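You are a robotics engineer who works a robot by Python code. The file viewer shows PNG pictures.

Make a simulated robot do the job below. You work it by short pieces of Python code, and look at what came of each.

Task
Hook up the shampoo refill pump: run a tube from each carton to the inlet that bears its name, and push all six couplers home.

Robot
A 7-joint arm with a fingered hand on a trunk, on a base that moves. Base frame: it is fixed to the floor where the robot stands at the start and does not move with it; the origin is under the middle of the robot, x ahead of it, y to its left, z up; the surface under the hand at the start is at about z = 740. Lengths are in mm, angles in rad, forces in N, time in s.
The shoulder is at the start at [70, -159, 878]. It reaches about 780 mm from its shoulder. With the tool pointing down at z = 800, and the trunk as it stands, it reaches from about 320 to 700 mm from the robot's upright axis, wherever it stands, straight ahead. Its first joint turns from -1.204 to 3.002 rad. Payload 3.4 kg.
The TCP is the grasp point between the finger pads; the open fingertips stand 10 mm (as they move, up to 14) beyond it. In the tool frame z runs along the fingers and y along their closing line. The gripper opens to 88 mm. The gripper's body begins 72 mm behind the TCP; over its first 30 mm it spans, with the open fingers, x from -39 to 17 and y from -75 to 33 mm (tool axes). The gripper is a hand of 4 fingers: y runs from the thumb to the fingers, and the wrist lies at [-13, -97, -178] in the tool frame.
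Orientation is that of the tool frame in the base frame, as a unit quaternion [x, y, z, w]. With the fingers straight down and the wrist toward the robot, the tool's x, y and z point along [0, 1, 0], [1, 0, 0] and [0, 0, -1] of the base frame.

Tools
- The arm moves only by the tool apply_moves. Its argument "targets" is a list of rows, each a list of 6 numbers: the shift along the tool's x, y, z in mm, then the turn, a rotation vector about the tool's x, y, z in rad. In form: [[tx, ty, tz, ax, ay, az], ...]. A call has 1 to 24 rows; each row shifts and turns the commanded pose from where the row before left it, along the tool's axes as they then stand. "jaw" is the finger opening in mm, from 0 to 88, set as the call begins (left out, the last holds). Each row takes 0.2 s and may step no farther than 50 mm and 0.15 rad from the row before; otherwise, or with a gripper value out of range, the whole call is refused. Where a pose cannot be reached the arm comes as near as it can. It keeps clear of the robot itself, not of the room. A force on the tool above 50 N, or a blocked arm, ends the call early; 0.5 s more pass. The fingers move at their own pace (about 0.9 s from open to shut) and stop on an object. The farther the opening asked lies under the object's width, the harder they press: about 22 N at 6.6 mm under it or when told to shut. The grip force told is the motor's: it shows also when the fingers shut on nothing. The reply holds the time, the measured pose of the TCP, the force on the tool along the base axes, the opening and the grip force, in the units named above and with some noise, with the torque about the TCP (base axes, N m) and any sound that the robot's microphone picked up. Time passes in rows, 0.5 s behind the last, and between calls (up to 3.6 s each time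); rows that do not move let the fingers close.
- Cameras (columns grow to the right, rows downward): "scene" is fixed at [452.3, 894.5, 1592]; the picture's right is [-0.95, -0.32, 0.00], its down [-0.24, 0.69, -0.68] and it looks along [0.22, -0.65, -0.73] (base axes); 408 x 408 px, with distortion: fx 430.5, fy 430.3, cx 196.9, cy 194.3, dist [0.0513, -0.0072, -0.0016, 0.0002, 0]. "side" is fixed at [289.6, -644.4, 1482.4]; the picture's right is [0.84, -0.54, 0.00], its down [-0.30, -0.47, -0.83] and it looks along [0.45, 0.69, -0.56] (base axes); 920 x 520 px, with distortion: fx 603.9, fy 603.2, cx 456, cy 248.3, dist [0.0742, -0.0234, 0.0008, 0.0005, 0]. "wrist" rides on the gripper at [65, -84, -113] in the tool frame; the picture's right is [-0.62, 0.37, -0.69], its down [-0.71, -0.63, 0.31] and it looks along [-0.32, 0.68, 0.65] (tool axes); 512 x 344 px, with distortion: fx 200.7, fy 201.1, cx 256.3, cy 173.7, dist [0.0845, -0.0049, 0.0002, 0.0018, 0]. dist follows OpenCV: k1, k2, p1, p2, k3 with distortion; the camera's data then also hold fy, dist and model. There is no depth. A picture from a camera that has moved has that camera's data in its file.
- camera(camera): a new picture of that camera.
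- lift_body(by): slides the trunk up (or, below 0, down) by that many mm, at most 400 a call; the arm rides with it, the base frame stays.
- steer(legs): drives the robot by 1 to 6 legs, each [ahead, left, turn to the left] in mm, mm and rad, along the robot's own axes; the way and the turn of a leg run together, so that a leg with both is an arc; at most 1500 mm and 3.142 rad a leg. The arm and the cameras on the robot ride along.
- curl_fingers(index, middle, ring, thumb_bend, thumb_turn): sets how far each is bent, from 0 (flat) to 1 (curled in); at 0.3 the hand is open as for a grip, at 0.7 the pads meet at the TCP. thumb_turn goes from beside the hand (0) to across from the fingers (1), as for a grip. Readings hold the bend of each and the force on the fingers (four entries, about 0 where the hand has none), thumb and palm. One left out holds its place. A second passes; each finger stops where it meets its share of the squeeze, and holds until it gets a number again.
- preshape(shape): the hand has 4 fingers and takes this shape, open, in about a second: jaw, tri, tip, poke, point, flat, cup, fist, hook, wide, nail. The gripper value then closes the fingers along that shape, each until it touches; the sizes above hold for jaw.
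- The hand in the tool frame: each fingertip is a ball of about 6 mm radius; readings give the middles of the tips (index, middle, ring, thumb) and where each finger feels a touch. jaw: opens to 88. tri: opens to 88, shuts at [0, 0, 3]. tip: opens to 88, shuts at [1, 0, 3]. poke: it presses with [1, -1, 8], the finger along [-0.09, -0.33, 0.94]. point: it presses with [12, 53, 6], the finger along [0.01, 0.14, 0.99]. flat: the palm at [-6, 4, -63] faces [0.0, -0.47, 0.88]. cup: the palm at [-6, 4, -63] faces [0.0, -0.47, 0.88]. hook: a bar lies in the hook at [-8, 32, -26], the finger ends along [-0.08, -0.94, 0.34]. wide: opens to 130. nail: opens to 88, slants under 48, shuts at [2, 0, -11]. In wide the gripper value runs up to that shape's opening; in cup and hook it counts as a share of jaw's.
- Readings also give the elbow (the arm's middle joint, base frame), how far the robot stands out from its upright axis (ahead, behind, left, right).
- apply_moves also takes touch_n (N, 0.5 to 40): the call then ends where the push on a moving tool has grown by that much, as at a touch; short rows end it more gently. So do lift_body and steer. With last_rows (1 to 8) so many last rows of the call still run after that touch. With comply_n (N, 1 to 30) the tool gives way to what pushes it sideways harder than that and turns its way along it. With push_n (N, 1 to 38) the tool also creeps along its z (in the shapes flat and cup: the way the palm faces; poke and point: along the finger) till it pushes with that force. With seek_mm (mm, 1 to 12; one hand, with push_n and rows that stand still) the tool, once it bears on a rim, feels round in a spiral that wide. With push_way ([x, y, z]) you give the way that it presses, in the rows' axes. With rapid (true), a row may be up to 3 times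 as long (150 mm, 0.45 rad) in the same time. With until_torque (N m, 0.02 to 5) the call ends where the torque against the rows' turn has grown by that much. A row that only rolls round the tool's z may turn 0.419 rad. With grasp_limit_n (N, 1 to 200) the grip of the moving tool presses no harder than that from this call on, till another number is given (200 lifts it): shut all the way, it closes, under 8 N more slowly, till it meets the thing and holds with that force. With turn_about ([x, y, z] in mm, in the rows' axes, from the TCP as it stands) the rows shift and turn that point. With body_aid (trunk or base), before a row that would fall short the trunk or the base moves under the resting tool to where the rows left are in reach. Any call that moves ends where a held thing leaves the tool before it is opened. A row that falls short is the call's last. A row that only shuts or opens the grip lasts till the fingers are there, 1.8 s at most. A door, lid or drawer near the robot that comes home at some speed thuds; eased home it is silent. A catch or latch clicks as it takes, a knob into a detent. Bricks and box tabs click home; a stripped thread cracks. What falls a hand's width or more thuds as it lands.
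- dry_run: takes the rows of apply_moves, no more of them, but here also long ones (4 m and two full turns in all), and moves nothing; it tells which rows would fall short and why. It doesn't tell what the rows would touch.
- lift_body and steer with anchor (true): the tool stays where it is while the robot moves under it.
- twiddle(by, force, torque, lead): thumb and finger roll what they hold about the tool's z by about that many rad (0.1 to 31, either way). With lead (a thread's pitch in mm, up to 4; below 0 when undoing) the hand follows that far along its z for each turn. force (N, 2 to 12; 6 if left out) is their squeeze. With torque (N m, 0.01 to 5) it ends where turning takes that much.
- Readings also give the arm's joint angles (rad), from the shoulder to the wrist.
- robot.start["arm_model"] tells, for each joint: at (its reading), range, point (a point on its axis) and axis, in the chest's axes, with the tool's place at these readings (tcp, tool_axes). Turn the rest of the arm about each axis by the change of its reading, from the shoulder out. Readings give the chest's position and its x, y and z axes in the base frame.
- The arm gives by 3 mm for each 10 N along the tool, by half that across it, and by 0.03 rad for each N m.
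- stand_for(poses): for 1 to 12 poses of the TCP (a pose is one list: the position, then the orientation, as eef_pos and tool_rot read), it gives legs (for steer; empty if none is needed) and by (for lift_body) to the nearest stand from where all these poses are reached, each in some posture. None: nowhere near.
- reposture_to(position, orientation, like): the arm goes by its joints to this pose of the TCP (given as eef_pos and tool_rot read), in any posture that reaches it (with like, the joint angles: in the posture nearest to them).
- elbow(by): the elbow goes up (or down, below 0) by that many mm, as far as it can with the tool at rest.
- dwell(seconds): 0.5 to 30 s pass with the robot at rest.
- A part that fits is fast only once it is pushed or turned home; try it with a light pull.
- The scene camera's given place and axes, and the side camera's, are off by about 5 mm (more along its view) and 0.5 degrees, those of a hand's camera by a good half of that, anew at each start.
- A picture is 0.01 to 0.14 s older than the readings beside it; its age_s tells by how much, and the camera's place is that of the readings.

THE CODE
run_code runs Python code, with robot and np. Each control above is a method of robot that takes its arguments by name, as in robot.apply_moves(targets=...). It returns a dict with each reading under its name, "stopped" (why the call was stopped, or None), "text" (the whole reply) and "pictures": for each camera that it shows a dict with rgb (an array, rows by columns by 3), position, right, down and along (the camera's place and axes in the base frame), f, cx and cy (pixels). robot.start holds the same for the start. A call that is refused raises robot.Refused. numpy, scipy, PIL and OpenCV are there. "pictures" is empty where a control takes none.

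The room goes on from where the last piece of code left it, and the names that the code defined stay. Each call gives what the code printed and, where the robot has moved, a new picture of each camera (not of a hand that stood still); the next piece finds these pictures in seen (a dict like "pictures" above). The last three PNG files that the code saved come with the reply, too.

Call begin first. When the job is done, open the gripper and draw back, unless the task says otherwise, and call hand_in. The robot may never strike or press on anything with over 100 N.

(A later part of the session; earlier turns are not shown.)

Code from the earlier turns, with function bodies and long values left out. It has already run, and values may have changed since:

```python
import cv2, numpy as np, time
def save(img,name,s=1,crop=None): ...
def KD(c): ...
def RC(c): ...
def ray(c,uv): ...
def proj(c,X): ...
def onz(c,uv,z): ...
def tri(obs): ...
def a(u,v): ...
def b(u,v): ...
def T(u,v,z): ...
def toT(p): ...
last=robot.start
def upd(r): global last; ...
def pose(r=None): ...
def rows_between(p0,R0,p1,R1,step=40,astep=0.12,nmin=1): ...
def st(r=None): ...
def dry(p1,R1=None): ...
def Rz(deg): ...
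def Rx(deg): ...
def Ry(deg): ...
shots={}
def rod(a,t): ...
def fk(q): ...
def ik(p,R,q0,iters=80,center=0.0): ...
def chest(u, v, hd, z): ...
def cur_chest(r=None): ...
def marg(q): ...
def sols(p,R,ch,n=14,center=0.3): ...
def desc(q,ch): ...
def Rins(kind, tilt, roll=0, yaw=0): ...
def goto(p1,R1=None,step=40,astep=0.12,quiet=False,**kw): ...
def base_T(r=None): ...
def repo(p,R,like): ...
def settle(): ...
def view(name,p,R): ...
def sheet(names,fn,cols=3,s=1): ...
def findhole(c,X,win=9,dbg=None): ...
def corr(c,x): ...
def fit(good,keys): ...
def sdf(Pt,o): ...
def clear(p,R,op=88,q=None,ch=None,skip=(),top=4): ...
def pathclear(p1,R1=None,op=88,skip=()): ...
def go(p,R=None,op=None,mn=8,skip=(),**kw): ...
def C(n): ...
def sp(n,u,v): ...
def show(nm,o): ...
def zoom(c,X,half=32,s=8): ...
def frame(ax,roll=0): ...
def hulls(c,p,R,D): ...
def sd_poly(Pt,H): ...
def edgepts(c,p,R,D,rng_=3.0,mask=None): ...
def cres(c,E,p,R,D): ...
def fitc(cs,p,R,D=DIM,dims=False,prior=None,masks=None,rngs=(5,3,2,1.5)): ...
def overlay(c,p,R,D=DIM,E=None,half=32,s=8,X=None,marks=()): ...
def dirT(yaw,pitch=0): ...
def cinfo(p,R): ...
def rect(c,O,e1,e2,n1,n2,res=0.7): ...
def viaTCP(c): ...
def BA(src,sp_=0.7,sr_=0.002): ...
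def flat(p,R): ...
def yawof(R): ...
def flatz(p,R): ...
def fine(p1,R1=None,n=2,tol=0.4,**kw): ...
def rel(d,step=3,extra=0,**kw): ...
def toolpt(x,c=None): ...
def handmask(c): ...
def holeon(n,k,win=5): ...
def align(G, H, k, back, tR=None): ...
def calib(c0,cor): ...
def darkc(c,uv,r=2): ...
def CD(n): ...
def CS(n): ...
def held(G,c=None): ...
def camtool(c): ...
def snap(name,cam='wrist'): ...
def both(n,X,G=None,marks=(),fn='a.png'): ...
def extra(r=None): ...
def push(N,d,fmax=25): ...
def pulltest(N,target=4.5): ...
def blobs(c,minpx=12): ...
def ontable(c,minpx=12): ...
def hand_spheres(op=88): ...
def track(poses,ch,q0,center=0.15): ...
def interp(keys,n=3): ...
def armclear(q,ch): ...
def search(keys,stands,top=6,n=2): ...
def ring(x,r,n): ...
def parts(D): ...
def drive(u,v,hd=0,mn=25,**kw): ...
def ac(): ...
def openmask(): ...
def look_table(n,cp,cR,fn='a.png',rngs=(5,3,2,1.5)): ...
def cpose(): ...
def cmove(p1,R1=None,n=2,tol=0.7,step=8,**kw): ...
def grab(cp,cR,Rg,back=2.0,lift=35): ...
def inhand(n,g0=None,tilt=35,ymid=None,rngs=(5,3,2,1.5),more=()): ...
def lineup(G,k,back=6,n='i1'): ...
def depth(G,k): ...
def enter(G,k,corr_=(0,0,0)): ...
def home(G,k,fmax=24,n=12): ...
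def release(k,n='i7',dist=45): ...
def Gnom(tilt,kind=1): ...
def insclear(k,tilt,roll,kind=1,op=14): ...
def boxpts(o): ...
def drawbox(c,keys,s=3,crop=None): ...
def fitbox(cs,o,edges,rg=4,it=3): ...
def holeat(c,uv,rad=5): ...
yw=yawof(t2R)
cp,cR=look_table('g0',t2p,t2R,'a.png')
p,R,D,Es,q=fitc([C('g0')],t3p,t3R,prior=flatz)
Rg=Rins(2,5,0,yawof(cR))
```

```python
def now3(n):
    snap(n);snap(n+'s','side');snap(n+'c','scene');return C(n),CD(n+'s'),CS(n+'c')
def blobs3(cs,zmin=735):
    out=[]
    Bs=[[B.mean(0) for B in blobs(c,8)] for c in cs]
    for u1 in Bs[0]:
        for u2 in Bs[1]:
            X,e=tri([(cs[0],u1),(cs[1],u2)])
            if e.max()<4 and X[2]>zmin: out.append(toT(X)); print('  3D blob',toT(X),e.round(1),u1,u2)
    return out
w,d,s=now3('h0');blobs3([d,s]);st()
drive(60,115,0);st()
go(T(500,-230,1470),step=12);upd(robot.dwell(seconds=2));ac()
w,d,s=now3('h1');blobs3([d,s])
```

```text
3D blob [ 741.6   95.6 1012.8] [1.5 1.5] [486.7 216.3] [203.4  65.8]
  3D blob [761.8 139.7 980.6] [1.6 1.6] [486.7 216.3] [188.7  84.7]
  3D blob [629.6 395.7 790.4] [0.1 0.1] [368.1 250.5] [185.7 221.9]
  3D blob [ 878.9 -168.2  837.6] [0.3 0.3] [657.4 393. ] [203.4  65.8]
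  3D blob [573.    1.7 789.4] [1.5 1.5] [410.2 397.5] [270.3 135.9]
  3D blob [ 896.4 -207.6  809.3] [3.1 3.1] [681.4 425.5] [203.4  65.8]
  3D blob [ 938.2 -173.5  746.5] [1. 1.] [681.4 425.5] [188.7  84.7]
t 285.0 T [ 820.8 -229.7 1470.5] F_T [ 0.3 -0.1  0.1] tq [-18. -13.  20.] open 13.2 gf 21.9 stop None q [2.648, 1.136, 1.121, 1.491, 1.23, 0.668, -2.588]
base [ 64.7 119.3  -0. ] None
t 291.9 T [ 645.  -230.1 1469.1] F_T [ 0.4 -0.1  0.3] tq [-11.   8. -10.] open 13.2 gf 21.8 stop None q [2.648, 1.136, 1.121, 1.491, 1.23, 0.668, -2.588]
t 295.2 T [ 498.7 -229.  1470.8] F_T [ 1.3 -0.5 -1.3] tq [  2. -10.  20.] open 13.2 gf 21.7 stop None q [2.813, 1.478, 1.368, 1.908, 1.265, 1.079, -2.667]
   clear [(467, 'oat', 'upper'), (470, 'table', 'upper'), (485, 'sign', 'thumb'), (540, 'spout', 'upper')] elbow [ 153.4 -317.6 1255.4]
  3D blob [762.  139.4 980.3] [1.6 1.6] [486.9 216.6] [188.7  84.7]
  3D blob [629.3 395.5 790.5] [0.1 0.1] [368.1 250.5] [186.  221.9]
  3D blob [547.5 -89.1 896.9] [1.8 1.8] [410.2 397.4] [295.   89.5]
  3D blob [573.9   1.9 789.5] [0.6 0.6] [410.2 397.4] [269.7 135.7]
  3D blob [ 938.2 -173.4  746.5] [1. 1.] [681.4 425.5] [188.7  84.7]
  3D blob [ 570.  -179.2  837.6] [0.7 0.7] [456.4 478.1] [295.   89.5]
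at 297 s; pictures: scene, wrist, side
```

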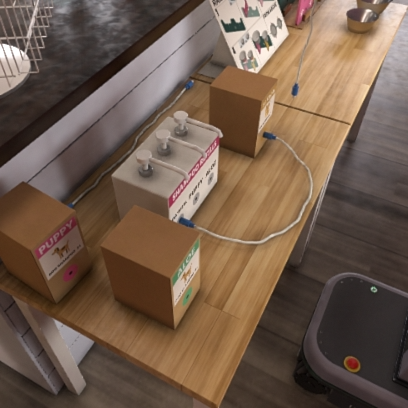

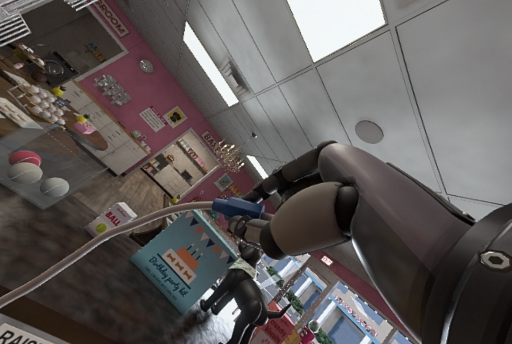

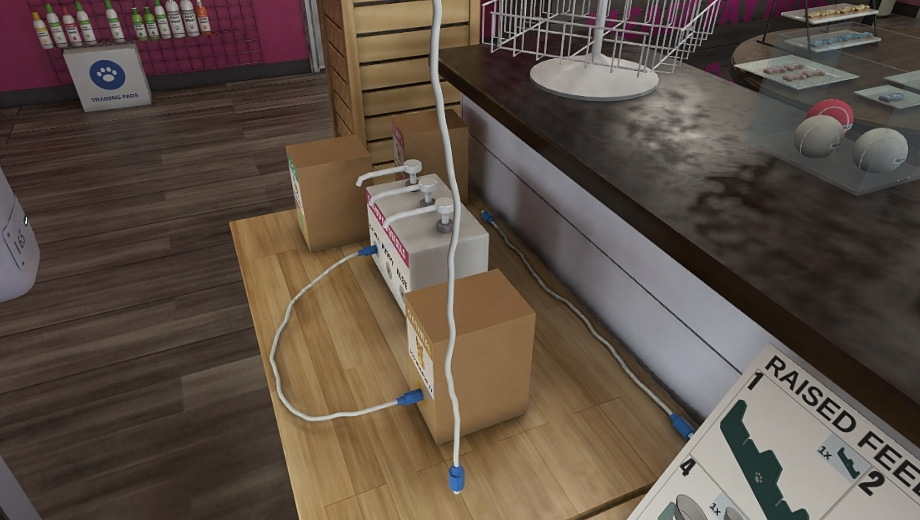

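```python
go(T(420,-180,1475),Rins(2,5,40,yw),step=10,astep=0.04);ac();upd(robot.dwell(seconds=1.5))
w,d,s=now3('h1');blobs3([d,s],800)
```

```text
t 300.6 T [ 420.6 -178.  1476.2] F_T [ 0.1  0.3 -0.5] tq [-23.  17. -10.] open 13.2 gf 22.4 stop None q [2.754, 1.316, 1.691, 1.888, 1.468, 1.58, -2.63]
   clear [(467, 'oat', 'upper'), (469, 'table', 'upper'), (541, 'spout', 'upper'), (547, 'sign', 'thumb')] elbow [ 165.3 -306.6 1296.2]
  3D blob [762.  139.4 980.4] [1.6 1.6] [486.9 216.5] [188.7  84.7]
  3D blob [ 476.  -143.3  831. ] [0.5 0.5] [372.9 485.5] [321.3 106.3]
at 303 s; pictures: scene, wrist, side
```

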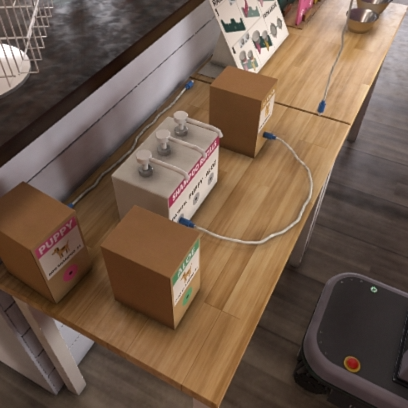

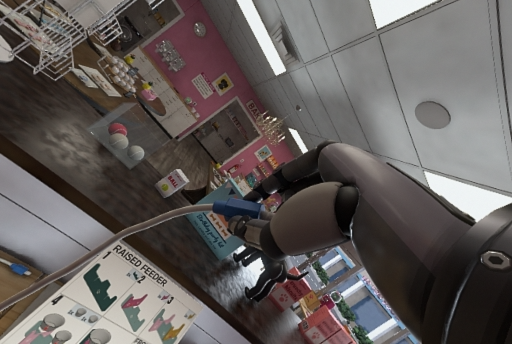

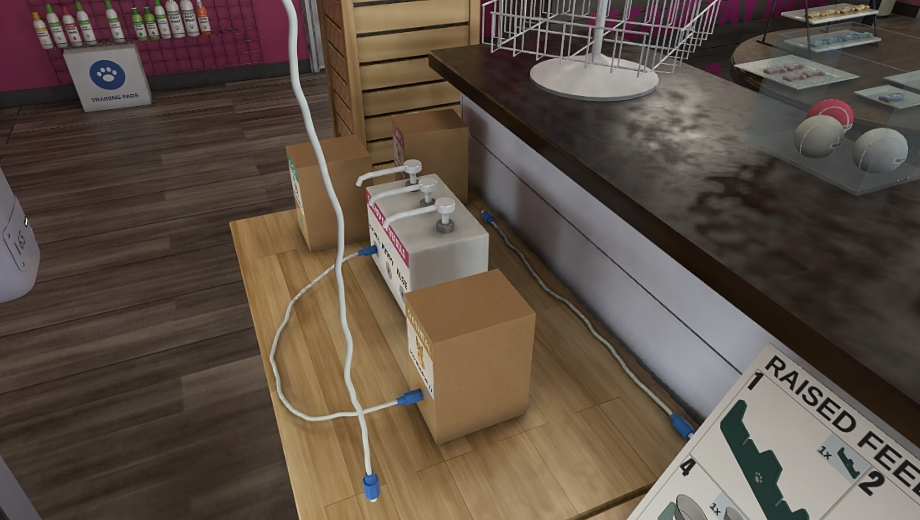

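```python
drive(45,720,0);st();upd(robot.dwell(seconds=2))
print(dry(T(405,595,1440),Rins(2,5,40,yw)))
go(T(405,595,1440),Rins(2,5,40,yw),step=10);upd(robot.dwell(seconds=3));ac()
w,d,s=now3('h1');blobs3([d,s],760)
```

```text
base [ 46.4 716.5  -0.1] None
t 310.5 T [ 404.   426.3 1474.5] F_T [-0.4  0.2 -0.5] tq [ 18.  13. -10.] open 13.2 gf 22.2 stop None q [2.752, 1.318, 1.689, 1.89, 1.466, 1.578, -2.63]
every row is in reach
fingertips at the last pose, as now bent (base frame): [[505.0, 520.0, 1444.0], [461.0, 523.0, 1476.0], [454.0, 511.0, 1481.0], [486.0, 523.0, 1430.0]]
t 317.2 T [ 404.5  594.3 1440.4] F_T [ 0.   0.  -0.1] tq [  5.  31. -10.] open 12.8 gf 21.6 stop None q [2.684, 0.972, 1.731, 2.124, 1.415, 1.667, -2.063]
   clear [(432, 'aloe', 'upper'), (477, 'table', 'upper'), (502, 'spout', 'upper'), (552, 'slat', 'fing')] elbow [ 190.4  344.  1368.8]
  3D blob [456.5 602.2 797. ] [0.6 0.6] [262.2 216.4] [211.8 325.6]
  3D blob [761.9 139.6 980.5] [1.5 1.5] [486.8 216.4] [188.7  84.7]
  3D blob [629.6 395.8 790.5] [0.1 0.1] [368.1 250.4] [185.7 221.9]
  3D blob [574.7   2.3 789.5] [0. 0.] [410.2 397.3] [269.2 135.6]
at 321 s; pictures: scene, wrist, side
```

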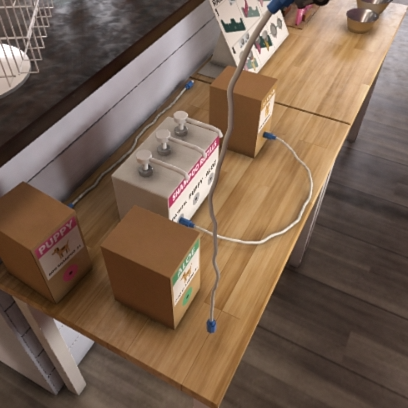

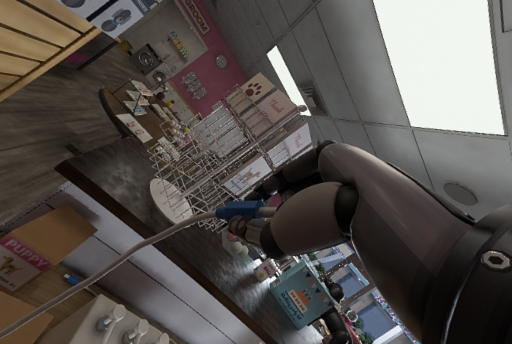

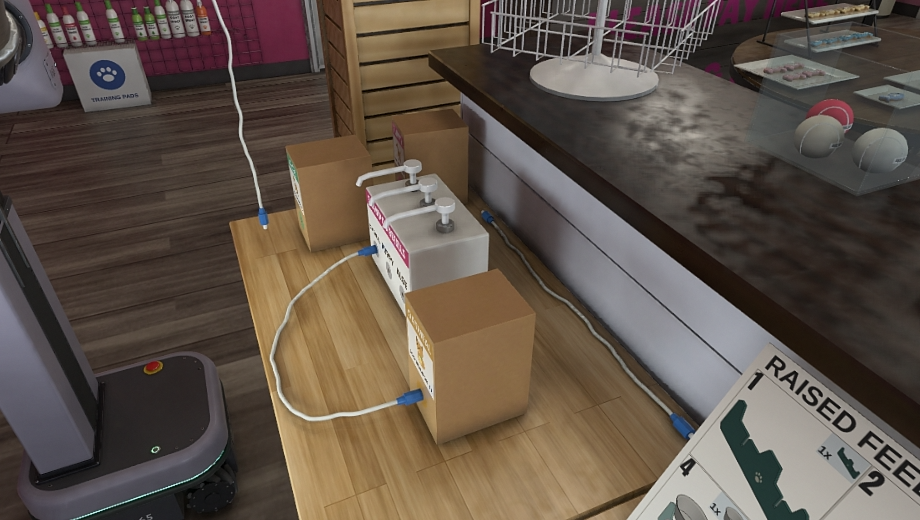

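```python
go(T(408,612,1425),step=5,quiet=True);upd(robot.dwell(seconds=2))
go(T(408,600,1405),step=5,quiet=True)
go(T(410,520,1370),step=10,quiet=True)
go(T(415,380,1260),Rins(2,5,30,yw),step=12);ac()
w,d,s=now3('h1');blobs3([d,s],735)
```

```text
t 332.7 T [ 416.1  380.6 1260.3] F_T [-0.4  0.5 -1.4] tq [-13.  18.  20.] open 12.5 gf 22.1 stop None q [2.459, 1.92, 1.588, 2.351, 1.412, 1.351, -2.738]
   clear [(345, 'spout', 'fing'), (353, 'aloe', 'thumb'), (405, 'knobs', 'fing'), (408, 'pump', 'fing')] elbow [  71.2  287.1 1148.6]
  3D blob [ 417.8  383.4 1256.2] [0.6 0.6] [197.8  19.8] [313.   64.9]
  3D blob [ 423.4  521.6 1224.3] [2.1 2.1] [197.8  19.8] [269.2 135.6]
  3D blob [762.  139.4 980.4] [1.6 1.6] [486.9 216.5] [188.7  84.7]
  3D blob [465.5 583.9 751.1] [0.7 0.7] [271.7 237.4] [211.4 326.5]
  3D blob [629.6 395.8 790.5] [0.1 0.1] [368.1 250.4] [185.7 221.9]
  3D blob [ 527.9 -138.7  954.1] [2.3 2.3] [410.1 397.3] [313.   64.9]
  3D blob [574.7   2.5 789.4] [0.1 0.1] [410.1 397.3] [269.2 135.6]
  3D blob [ 938.2 -173.5  746.5] [1. 1.] [681.4 425.5] [188.7  84.7]
at 333 s; pictures: scene, wrist, side
```

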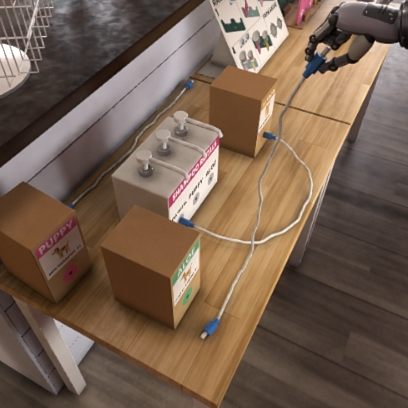

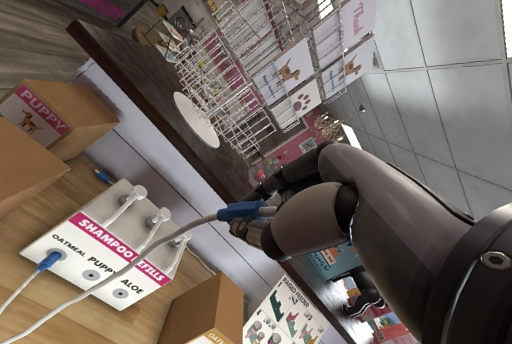

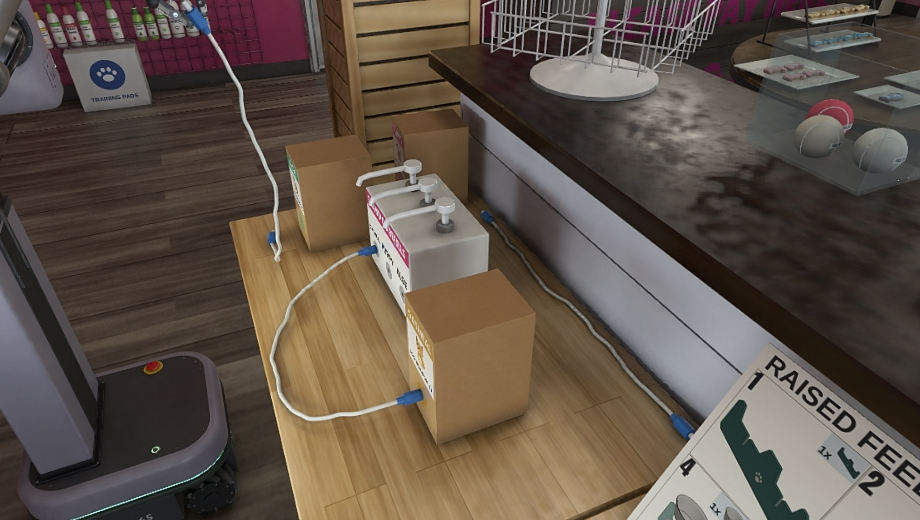

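```python
c=shots['h1']
for t0 in (-45,):
    G0=Gnom(t0,2);G0=(G0[0]-G0[1][:,0]*1.5,G0[1]);G2,p,R,E=inhand('h1',G0)
save(overlay(C('h1'),p,R,E=E,half=40),'a.png')
go(T(430,280,1160),Rins(2,-5,15,yw),step=12);ac()
drive(-20,400,0,anchor=True);st();ac()
```

```text
h1 in hand: centre [-6.2 -0.6 -0.5] tilt -131.4 side -0.1 (20, 0.55) | centre [ 413.5  375.4 1260.8] yaw -123.2 pitch 43.7 roll -11 tip [ 402.9  359.  1279.5]
Traceback (most recent call last):
  File "code65", line 6, in <module>
    go(T(430,280,1160),Rins(2,-5,15,yw),step=12);ac()
    ~~^^^^^^^^^^^^^^^^^^^^^^^^^^^^^^^^^^^^^^^^^^
  File "code15", line 41, in go
    if not t.startswith('every row'): raise RuntimeError(t.split('\n')[0])
                                      ^^^^^^^^^^^^^^^^^^^^^^^^^^^^^^^^^^^^
RuntimeError: would fall short: row 9, 10, 11, 12 (row 9: joint 7 at its end (1 is at the shoulder); short by 13.0 mm and 0.017 rad; another posture of the arm reaches the last pose; with body_aid the robot looks for a place from which the rows are in reach)
at 337 s; pictures: scene, wrist, side, a.png
```

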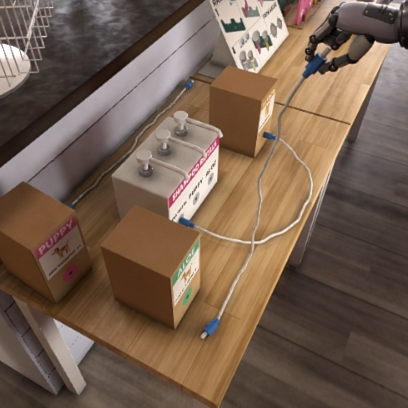

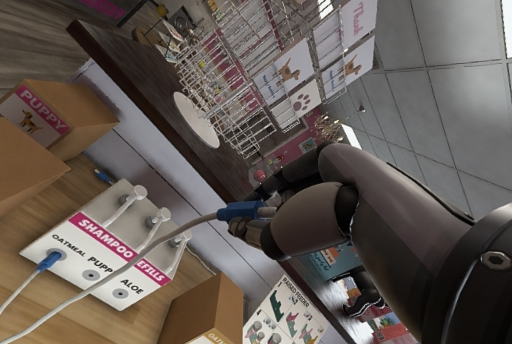

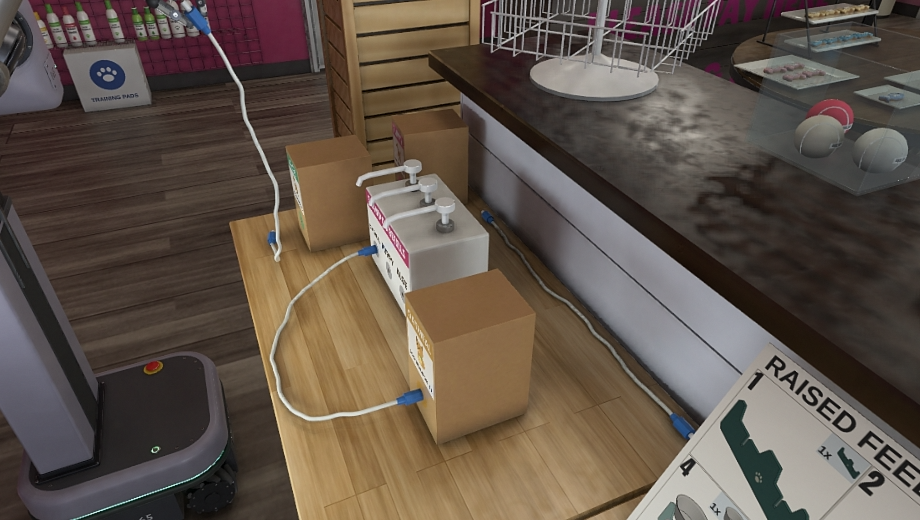

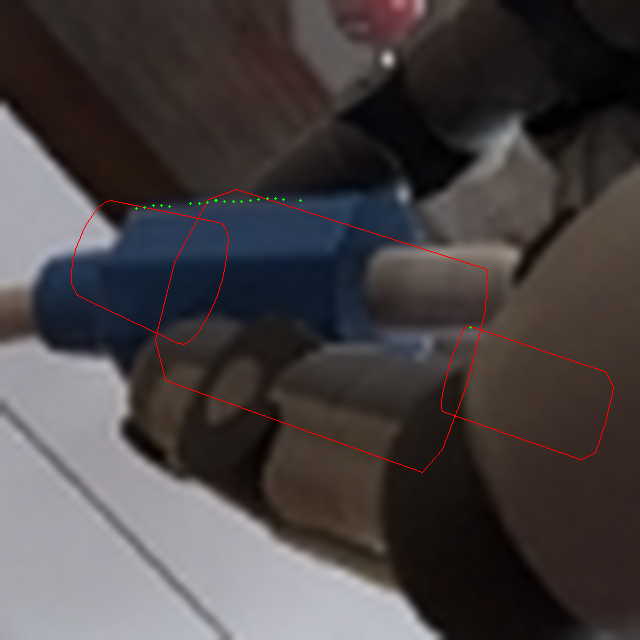

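```python
drive(-30,480,0,anchor=True);st();ac()
for p_,R_ in [(T(430,280,1160),Rins(2,-5,15,yw)),(T(450,130,1000),Rins(2,-15,5,yw)),(T(470,-40,790),Rins(2,-45,0,yw))]:
    print(dry(p_,R_).split('\n')[0])
```

```text
base [-26.2 481.   -0.1] None
t 344.0 T [ 415.8  381.3 1259.3] F_T [-0.5  0.2 -0.8] tq [-36. -26.   0.] open 12.7 gf 22.0 stop None q [2.37, 0.998, 1.443, 2.368, 1.103, 1.471, -1.773]
   clear [(344, 'spout', 'fing'), (352, 'aloe', 'thumb'), (405, 'knobs', 'fing'), (407, 'pump', 'fing')] elbow [ 162.5  100.9 1322.4]
every row is in reach
every row is in reach
would fall short: row 7, 8, 9, 10, 11, 12 (row 7: joint 7 at its end (1 is at the shoulder); short by 8.0 mm and 0.017 rad; no clear posture reaches the last pose from here; it does with the base 71.0 mm ahead and -71.0 to the left and the trunk moved by -150.0; with body_aid the robot looks for a place from which the rows are in reach)
at 344 s; pictures: scene, wrist, side
```

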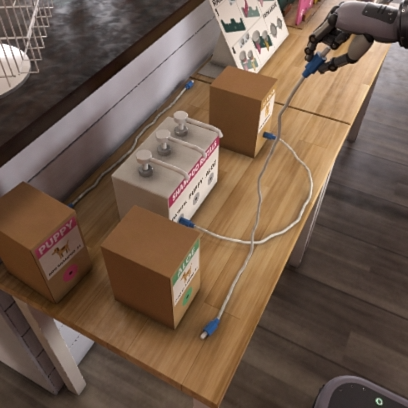

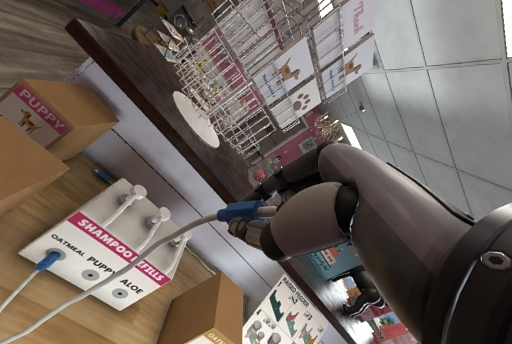

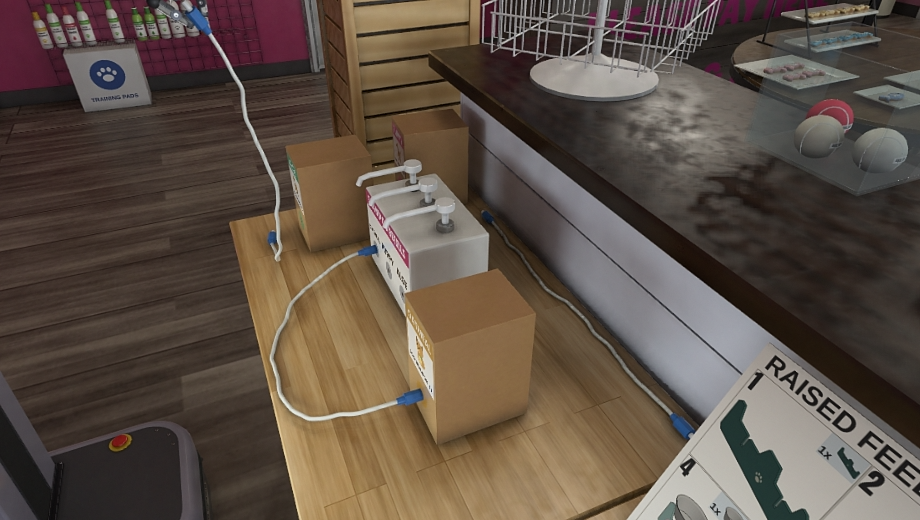

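```python
go(T(430,280,1160),Rins(2,-5,15,yw),step=20,quiet=True)
go(T(450,140,1010),Rins(2,-15,5,yw),step=20)
drive(0,130,0,anchor=True)
upd(robot.lift_body(by=-120,anchor=True));st()
go(T(470,-35,790),Rins(2,-45,0,yw),step=15);ac()
w,d,s=now3('h2');blobs3([d,s],735)
save(zoom(w,toolpt([0,0,3],shots['h2']),40,8)[0],'a.png')
```

```text
t 350.3 T [ 449.9  136.9 1011.3] F_T [-0.3  0.2  0.2] tq [-17. -23. -30.] open 12.7 gf 21.9 stop None q [2.04, 1.642, 1.03, 1.866, 1.592, 0.744, -2.873]
base [ -4.1 132.   -0.2] None
t 360.3 T [ 450.3  138.7 1012. ] F_T [-0.1 -0.3  1. ] tq [ 36. -35. -10.] open 12.7 gf 22.1 stop None q [2.082, 0.768, 1.365, 2.213, 1.223, 1.175, -1.496]
t 365.0 T [468.6 -36.  787.7] F_T [-0.7  0.2 -0.8] tq [ 15.  33. -40.] open 12.7 gf 22.1 stop None q [1.391, 1.344, 1.203, 1.895, 2.166, 0.161, -3.019]
   clear [(39, 'table', 'thumb'), (76, 'oat', 'fing'), (275, 'pump', 'fing'), (314, 'sign', 'palm')] elbow [ 151.6 -294.6 1052.5]
  3D blob [761.9 139.6 980.5] [1.6 1.6] [486.8 216.4] [188.7  84.7]
  3D blob [465.8 593.4 749.7] [0.6 0.6] [271.2 235.8] [209.  330.6]
  3D blob [629.3 395.4 790.7] [0.2 0.2] [368.2 250.4] [186.  221.9]
  3D blob [575.    2.2 789.1] [0.3 0.3] [410.3 397.6] [269.  135.6]
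  3D blob [ 938.3 -173.6  746.4] [1. 1.] [681.5 425.5] [188.7  84.7]
  3D blob [464.4 -26.3 790. ] [1.8 1.8] [341.  437.6] [309.  141.2]
at 365 s; pictures: scene, wrist, side, a.png
```

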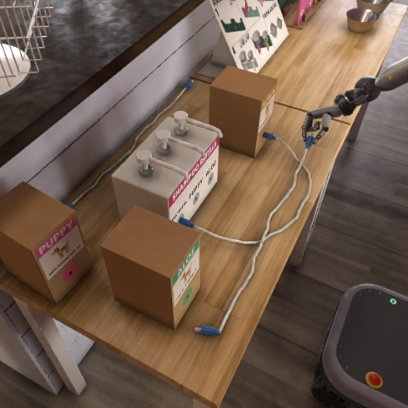

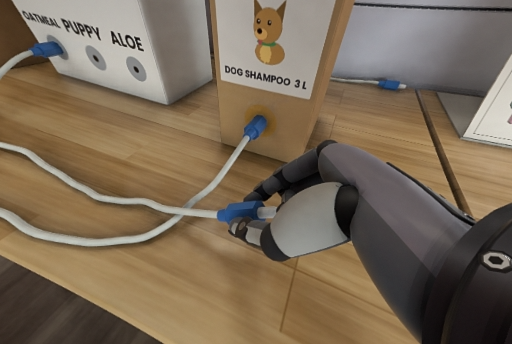

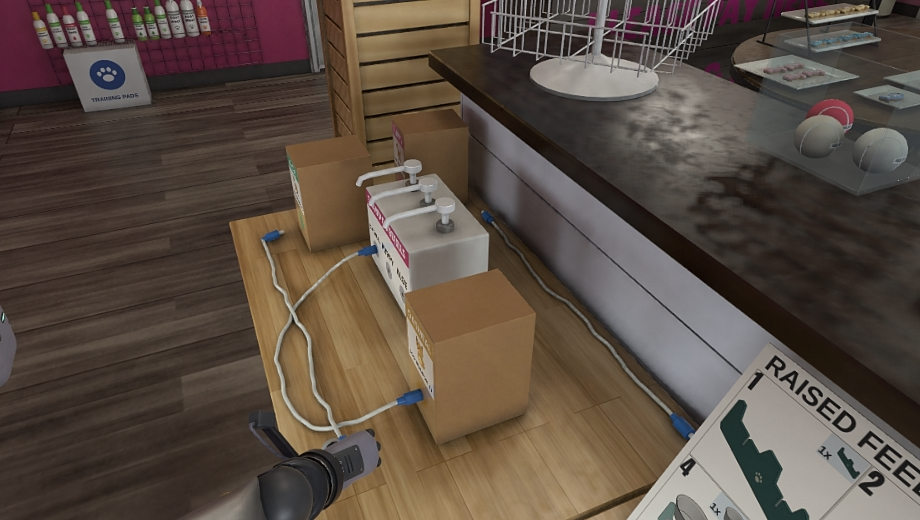

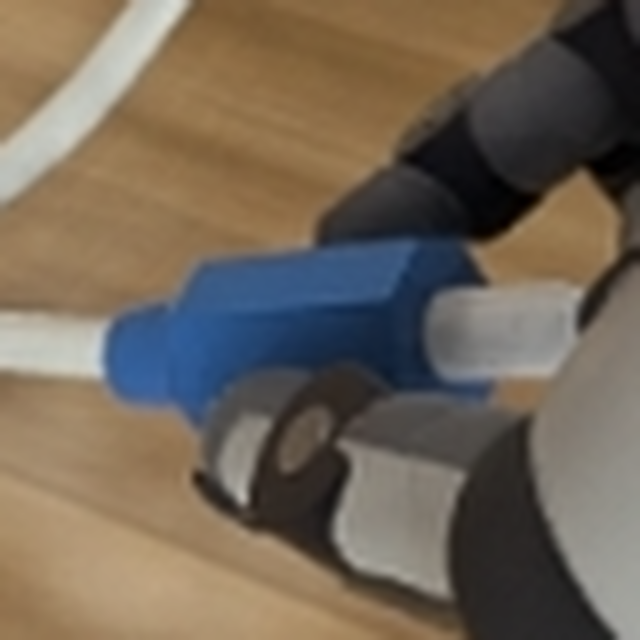

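```python
go(T(470,-48,765),Rins(2,-45,0,yw),step=6,mn=3)
rel([0,0,-12],step=1.5,touch_n=2.5);st();extra()
upd(robot.apply_moves(targets=[[0]*6]*4,jaw=36))
rel([0,0,50],step=8);st()
w,d,s=now3('h3');blobs3([d,s],735)
save(np.hstack([zoom(d,T(465,590,750),30,12)[0],zoom(s,T(465,590,750),30,12)[0]]),'a.png')
```

```text
t 366.5 T [471.5 -48.8 767.5] F_T [-0.6 -0.1 -1. ] tq [ 30.   5. -10.] open 12.7 gf 22.2 stop None q [0.661, 1.312, 1.974, 1.813, 1.998, 0.283, -2.997]
t 369.2 T [472.  -47.4 755.8] F_T [-0.  -0.4  1. ] tq [48. 18. 20.] open 12.8 gf 22.2 stop stopped in row 8: the force on the tool changed by as much as was asked; the commanded pose now lies on the row's line, as far along as the tool got q [0.515, 1.271, 2.124, 1.784, 1.958, 0.305, -3.009]
   | finger forces: [19.7, 0.1, 0.1, 0.0, 19.6, 0.1] ; fingertips: [[1.0, 11.5, 2.7], [-6.8, -2.0, -48.9], [-21.3, -2.6, -55.8], [1.3, -12.5, 2.2]] ; touch: [[1.1, 7.5, 3.7], -, -, [1.4, -10.8, 1.5]] ; stopped in row 8: the force on the tool changed by as much as was asked; the commanded pose now lies on the row's line, as far along as the tool got
t 373.0 T [469.6 -50.2 804.3] F_T [0.2 0.9 0.7] tq [36. 26. 20.] open 36.9 gf 0.1 stop None q [0.618, 1.37, 2.108, 1.894, 1.874, 0.353, -2.824]
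  3D blob [762.1 139.3 980.3] [1.6 1.6] [487.  216.6] [188.7  84.7]
  3D blob [473.  594.  749.6] [1.2 1.2] [274.8 234.9] [206.  329.4]
  3D blob [629.3 395.2 790.7] [0. 0.] [368.1 250.5] [186.  221.8]
  3D blob [575.5   2.4 788.3] [1. 1.] [410.1 397.9] [268.6 135.7]
  3D blob [ 938.2 -173.5  746.5] [1. 1.] [681.4 425.5] [188.7  84.7]
at 373 s; pictures: scene, wrist, side, a.png
```

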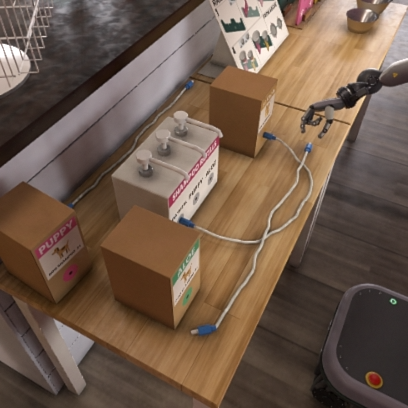

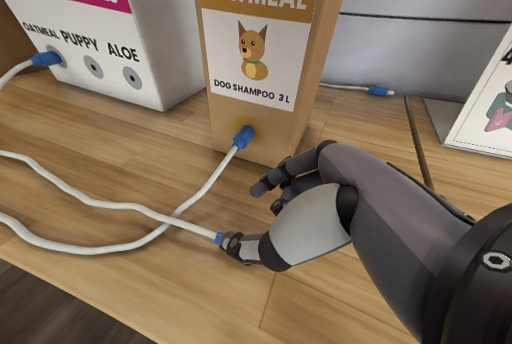

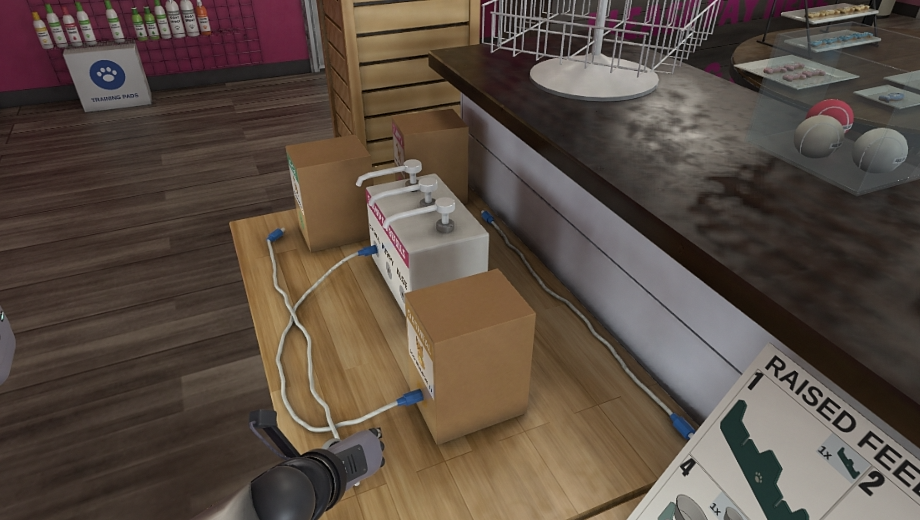

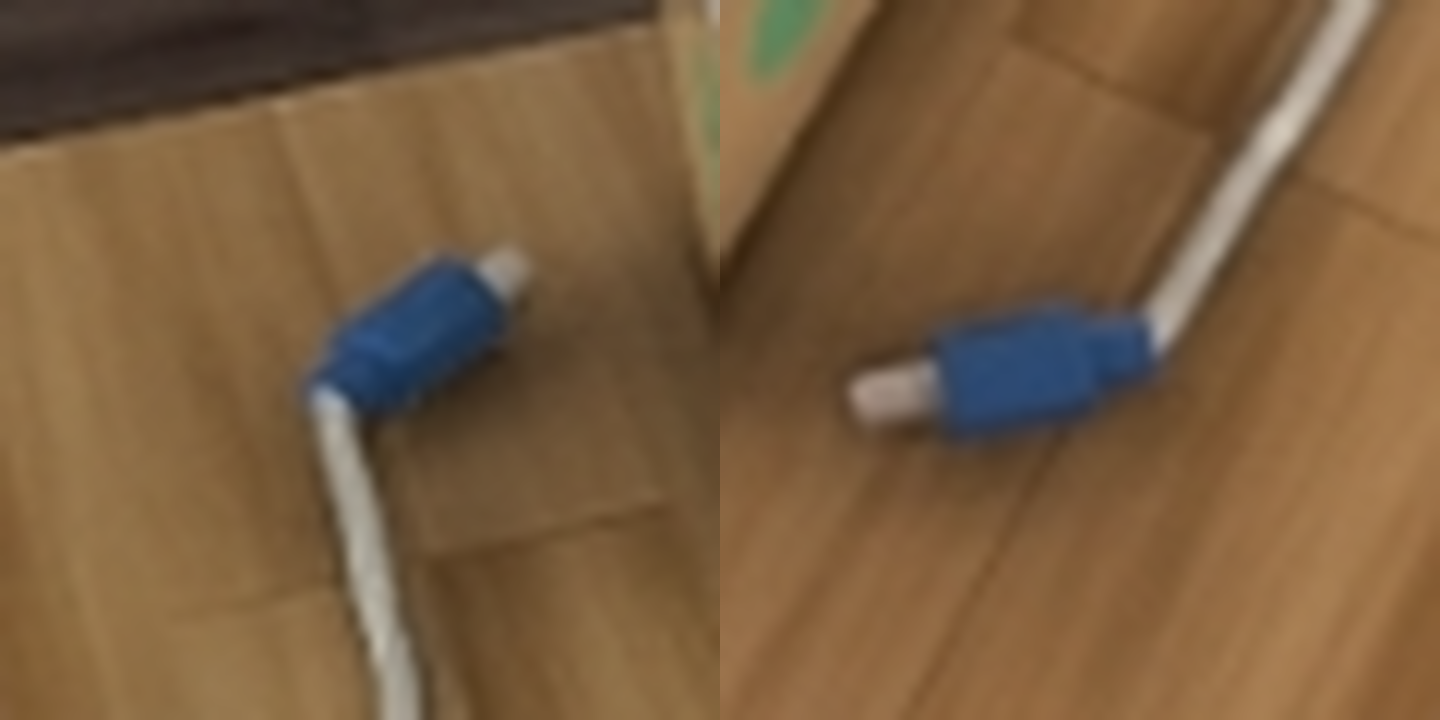

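```python
p,R,D,Es,q=fitc([d,s],T(477,597,749),frame(dirT(42)),prior=flatz,rngs=(3,2,1.5));print(cinfo(p,R),q);cp,cR=p,R
yw=yawof(cR)
keysA=[(cp+[0,0,3],Rins(1,20,0,yw)),(T(470,480,985),Rins(1,20,10,10)),(T(740,475,985),Rins(1,20,10,20)),(T(730,560,985),Rins(1,20,0,80)),(T(730,700,985),Rins(1,20,0,80))]
keysB=[(T(730,700,985),Rins(1,20,0,80)),(T(725,710,900),Rins(1,20,-15,20)),(T(720,680,800),Rins(1,20,-38,-4.5)),(T(763,637,792),Rins(1,20,-38,-4.5))]
for k_ in keysA+keysB: print(clear(*k_,14,top=2))
r1=search(keysA,[(u,v,0,z) for u in (140,) for v in (600,700,800,900) for z in (1100,1200)],top=4)
r2=search(keysB,[(u,v,0,z) for u,v in ((140,800),(140,900),(140,1000),(220,1000),(220,1100)) for z in (1000,1100)],top=5)
```

```text
centre [475.4 596.1 748.9] yaw 39.2 pitch 0.0 roll 0 tip [496.3 613.2 748.9] (102, 0.26)
[(3, 'table', 'thumb'), (33, 'aloe', 'fing')]
[(72, 'aloe', 'thumb'), (147, 'spout', 'fing')]
[(34, 'knobs', 'fing'), (37, 'spout', 'fing')]
[(49, 'aloe', 'thumb'), (51, 'pup', 'fing')]
[(55, 'pup', 'fing'), (87, 'aloe', 'fing')]
[(55, 'pup', 'fing'), (87, 'aloe', 'fing')]
[(51, 'pup', 'fing'), (52, 'aloe', 'fing')]
[(43, 'table', 'thumb'), (45, 'aloe', 'fing')]
[(12, 'pup', 'thumb'), (35, 'table', 'thumb')]
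0.17 (140, 900, 0, 1200) m 0.17 ac 129 [ 1.48  1.24  0.44  2.07 -0.22  1.03 -0.18] [ 1.87  1.02  1.01  1.67  1.31  0.6  -2.02]
0.02 (140, 900, 0, 1100) m 0.02 ac 129 [ 1.43  1.73  0.86  2.38  0.03  0.99 -0.8 ] [ 1.95  1.06  1.22  1.67  1.47  0.86 -2.17]
0.44 (140, 1000, 0, 1100) m 0.44 ac 109 [ 2.52  0.39 -0.24  1.49  0.68 -0.48 -0.72] [ 1.49  0.2   0.38  0.79  1.17  1.38 -0.51]
0.41 (140, 1000, 0, 1000) m 0.41 ac 107 [ 2.02  1.12  1.42  1.36  1.71  1.14 -2.6 ] [ 1.84  0.24  0.29  1.12  1.24  1.42 -0.52]
0.35 (220, 1000, 0, 1100) m 0.35 ac 109 [ 1.97  1.48  1.29  1.85  1.54  0.96 -2.45] [ 1.74  0.2   0.17  1.37  1.24  1.41 -0.14]
0.35 (140, 900, 0, 1100) m 0.35 ac 99 [ 2.57  0.29 -0.05  1.67  0.49 -0.26 -0.43] [ 1.45  0.03  0.49  0.72  1.18  1.56 -0.53]
0.32 (140, 900, 0, 1000) m 0.32 ac 90 [ 2.07  1.    1.36  1.55  1.61  1.1  -2.27] [ 1.8   0.07  0.41  1.08  1.32  1.59 -0.52]
at 373 s; pictures: none, as the robot has not moved
```

```python
go(T(450,-50,1050),Rins(2,-10,0,-90),quiet=True)
upd(robot.preshape(shape='tri')); upd(robot.apply_moves(targets=[[0]*6]*2,jaw=36))
print(last['chest position'])
drive(0,900,0);st()
Rg=Rins(1,20,0,yw)
for q in sols(cp+T(-30,0,260),Rg,cur_chest()): print(desc(q,cur_chest()))
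for q in sols(cp+T(0,0,3),Rg,cur_chest()): print(desc(q,cur_chest()))
```

```text
[16.7, 129.3, 1089.1]
base [  0.8 916.4  -0.1] None
t 382.1 T [ 454.5  735.5 1053.7] F_T [-0.3  0.5  0.3] tq [ -7. -21.   0.] open 35.2 gf 0.3 stop None q [1.403, 1.225, 2.257, 2.135, 1.395, 1.515, -2.224]
q [ 2.79 -0.29 -0.67  2.23 -1.57  0.41  2.32] m 0.11 elbow [ 183.  818. 1339.] wrist [ 328.  625. 1172.]
q [ 2.02  1.6   1.43  2.23 -2.03 -1.47  1.61] m 0.28 elbow [  87.  476. 1095.] wrist [ 328.  625. 1172.]
q [ 2.01  1.6   1.43  2.23  1.11  1.47 -1.53] m 0.28 elbow [  87.  476. 1095.] wrist [ 328.  625. 1172.]
q [-0.76  1.54 -2.07  2.23 -2.03 -1.48  1.61] m 0.28 elbow [  88.  476. 1092.] wrist [ 328.  625. 1172.]
q [ 2.12  0.35 -0.22  1.97  0.03  0.61  0.56] m 0.54 elbow [ 304.  654. 1202.] wrist [358. 625. 915.]
q [ 1.86 -0.24 -0.62  1.97  2.8  -0.72 -1.57] m 0.06 elbow [ 339.  805. 1146.] wrist [358. 625. 915.]
q [ 1.53  1.35  1.02  1.97  0.43  0.91 -0.92] m 0.54 elbow [ 151.  488. 1071.] wrist [358. 625. 915.]
at 382 s; pictures: scene, wrist, side
```

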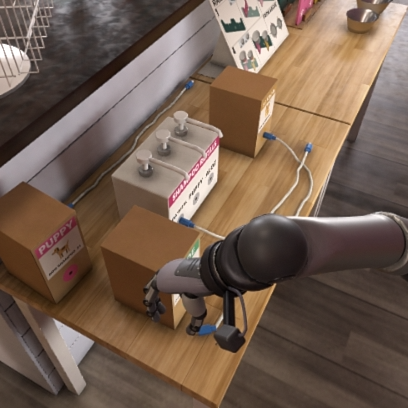

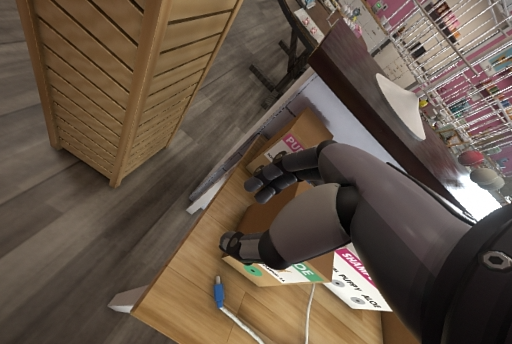

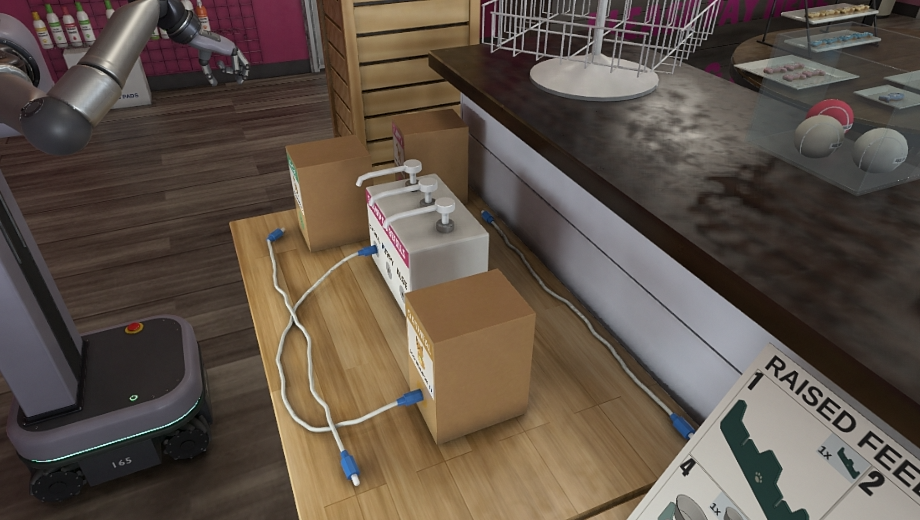

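```python
repo(cp+T(-30,0,290),Rg,[2.01,1.6,1.43,2.23,1.11,1.47,-1.53])
go(cp+T(-25,0,100),Rg);ac()
go(cp+[0,0,22]-cR[:,0]*12,Rg,mn=5);ac();settle()
cp,cR=look_table('g1',cp,cR)
```

```text
t 383.9 T [ 444.5  595.9 1039.3] F_T [ 0.1 -0.8  0.5] tq [ 15.  33. -20.] open 35.2 gf 0.0 stop None q [1.417, 1.562, 2.128, 2.194, 1.173, 1.541, -1.566]
t 385.9 T [452.4 594.  846.7] F_T [-0.5 -0.6 -0.1] tq [17. 23. 20.] open 35.2 gf 0.1 stop None q [1.155, 1.585, 1.71, 2.217, 0.675, 1.103, -1.232]
   clear [(56, 'aloe', 'fing'), (90, 'table', 'fing'), (206, 'pump', 'fing'), (207, 'spout', 'fing')] elbow [  88.8  478.5 1078.1]
t 386.9 T [467.8 588.3 773.2] F_T [0.3 0.1 0.9] tq [ 0.  0. 20.] open 35.2 gf 0.2 stop None q [1.077, 1.459, 1.581, 2.042, 0.496, 0.967, -1.098]
   clear [(16, 'table', 'fing'), (40, 'aloe', 'fing'), (190, 'pump', 'fing'), (215, 'spout', 'fing')] elbow [ 116.9  481.9 1056.2]
centre [474.9 597.3 748.9] yaw 39.5 pitch -0.1 roll 11 tip [495.7 614.5 748.8] (136, 0.09)
reading minus camera-derived TCP [1.3 0.6 1.4]
at 387 s; pictures: scene, wrist, side, a.png
```

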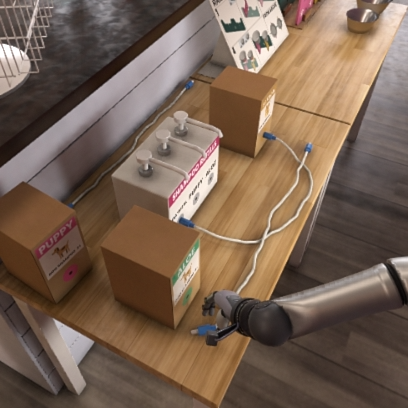

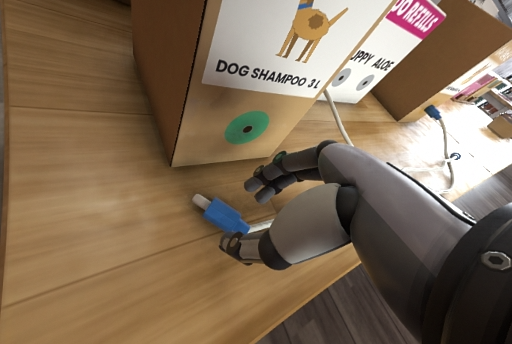

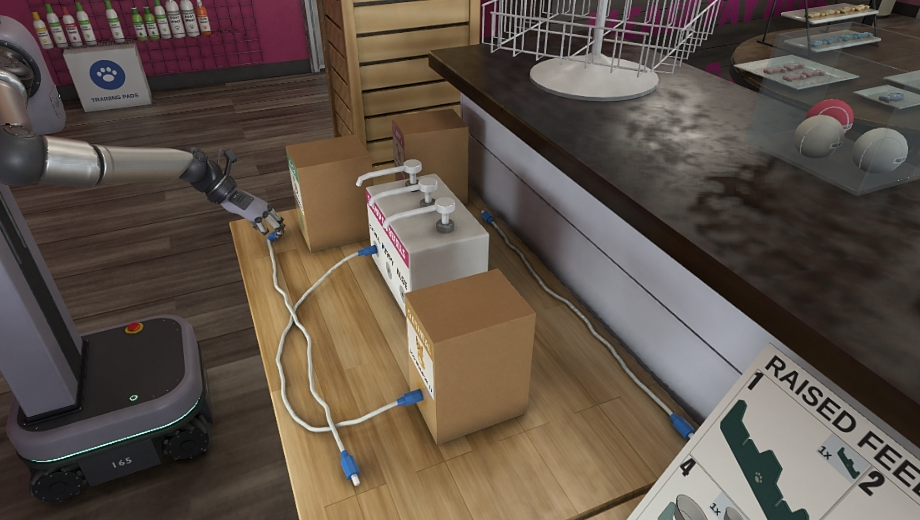

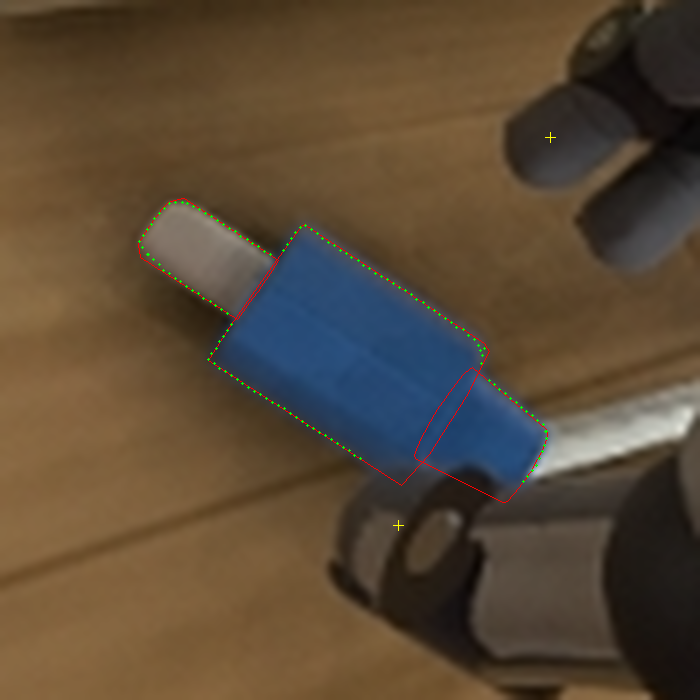

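```python
Rg=Rins(1,20,0,yawof(cR))
grab(cp+[0,0,0.8],cR,Rg,back=2.2,lift=40)
G,p,R,E=inhand('g3',tilt=20)
save(overlay(C('g3'),p,R,E=E,half=40),'a.png');ac();extra()
```

```text
grasp clear [(-4, 'table', 'fing'), (35, 'aloe', 'fing'), (190, 'pump', 'fing')]
  cam TCP [470.9 596.  760.7] target [472.4 595.3 761.5] F [-0.1 -0.4 -0.3]
  cam TCP [472.  594.7 751.9] target [472.4 595.3 752.5] F [0.1 0.3 1.9]
   | finger forces: [0.0, 1.7, 0.0, 0.1, 0.0, 0.0] ; fingertips: [[6.7, 23.9, 4.0], [-7.3, 24.0, 2.6], [-21.0, -4.8, -47.7], [0.2, -25.3, 3.1]] ; touch: [-, [-10.9, 22.9, 9.8], -, -]
t 394.6 T [471.2 594.4 751.7] F_T [0.5 0.7 3. ] tq [-51.   2.  20.] open 9.0 gf 21.6 stop None q [0.96, 1.4, 1.658, 1.991, 0.44, 0.962, -1.077]
   | mean force: [0.16, -0.22, 2.86] ; finger forces: [12.2, 15.1, 0.0, 0.1, 20.0, 0.1] ; fingertips: [[8.2, 10.0, 3.7], [-8.1, 11.3, 3.3], [-21.4, -5.5, -52.3], [-2.3, -11.3, 2.2]] ; touch: [[7.8, 6.6, 4.2], [-7.2, 9.6, 4.1], -, [-0.8, -7.8, 1.7]]
t 396.1 T [472.2 594.3 792.9] F_T [-0.2  0.5 -0.5] tq [-13.  18. -20.] open 9.8 gf 15.3 stop None q [1.04, 1.457, 1.688, 2.066, 0.55, 1.021, -1.161]
g3 in hand: centre [ 6.4 -1.3  7.1] tilt 30.8 side -7.1 (131, 0.3) | centre [477.3 601.9 788.3] yaw 46.8 pitch -11.1 roll 9 tip [495.5 621.2 783.1]
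   clear [(36, 'aloe', 'fing'), (36, 'table', 'fing'), (190, 'pump', 'fing'), (210, 'spout', 'fing')] elbow [ 121.7  483.1 1056.2]
   | finger forces: [8.8, 7.6, 0.1, 0.0, 14.7, 0.0] ; fingertips: [[7.2, 11.0, 4.6], [-6.7, 11.9, 3.0], [-20.4, -4.1, -54.8], [-0.9, -11.8, 1.7]] ; touch: [[5.8, 8.3, 3.6], [-6.4, 9.0, 2.9], -, [1.2, -7.4, 2.4]]
at 396 s; pictures: scene, wrist, side, a.png
```

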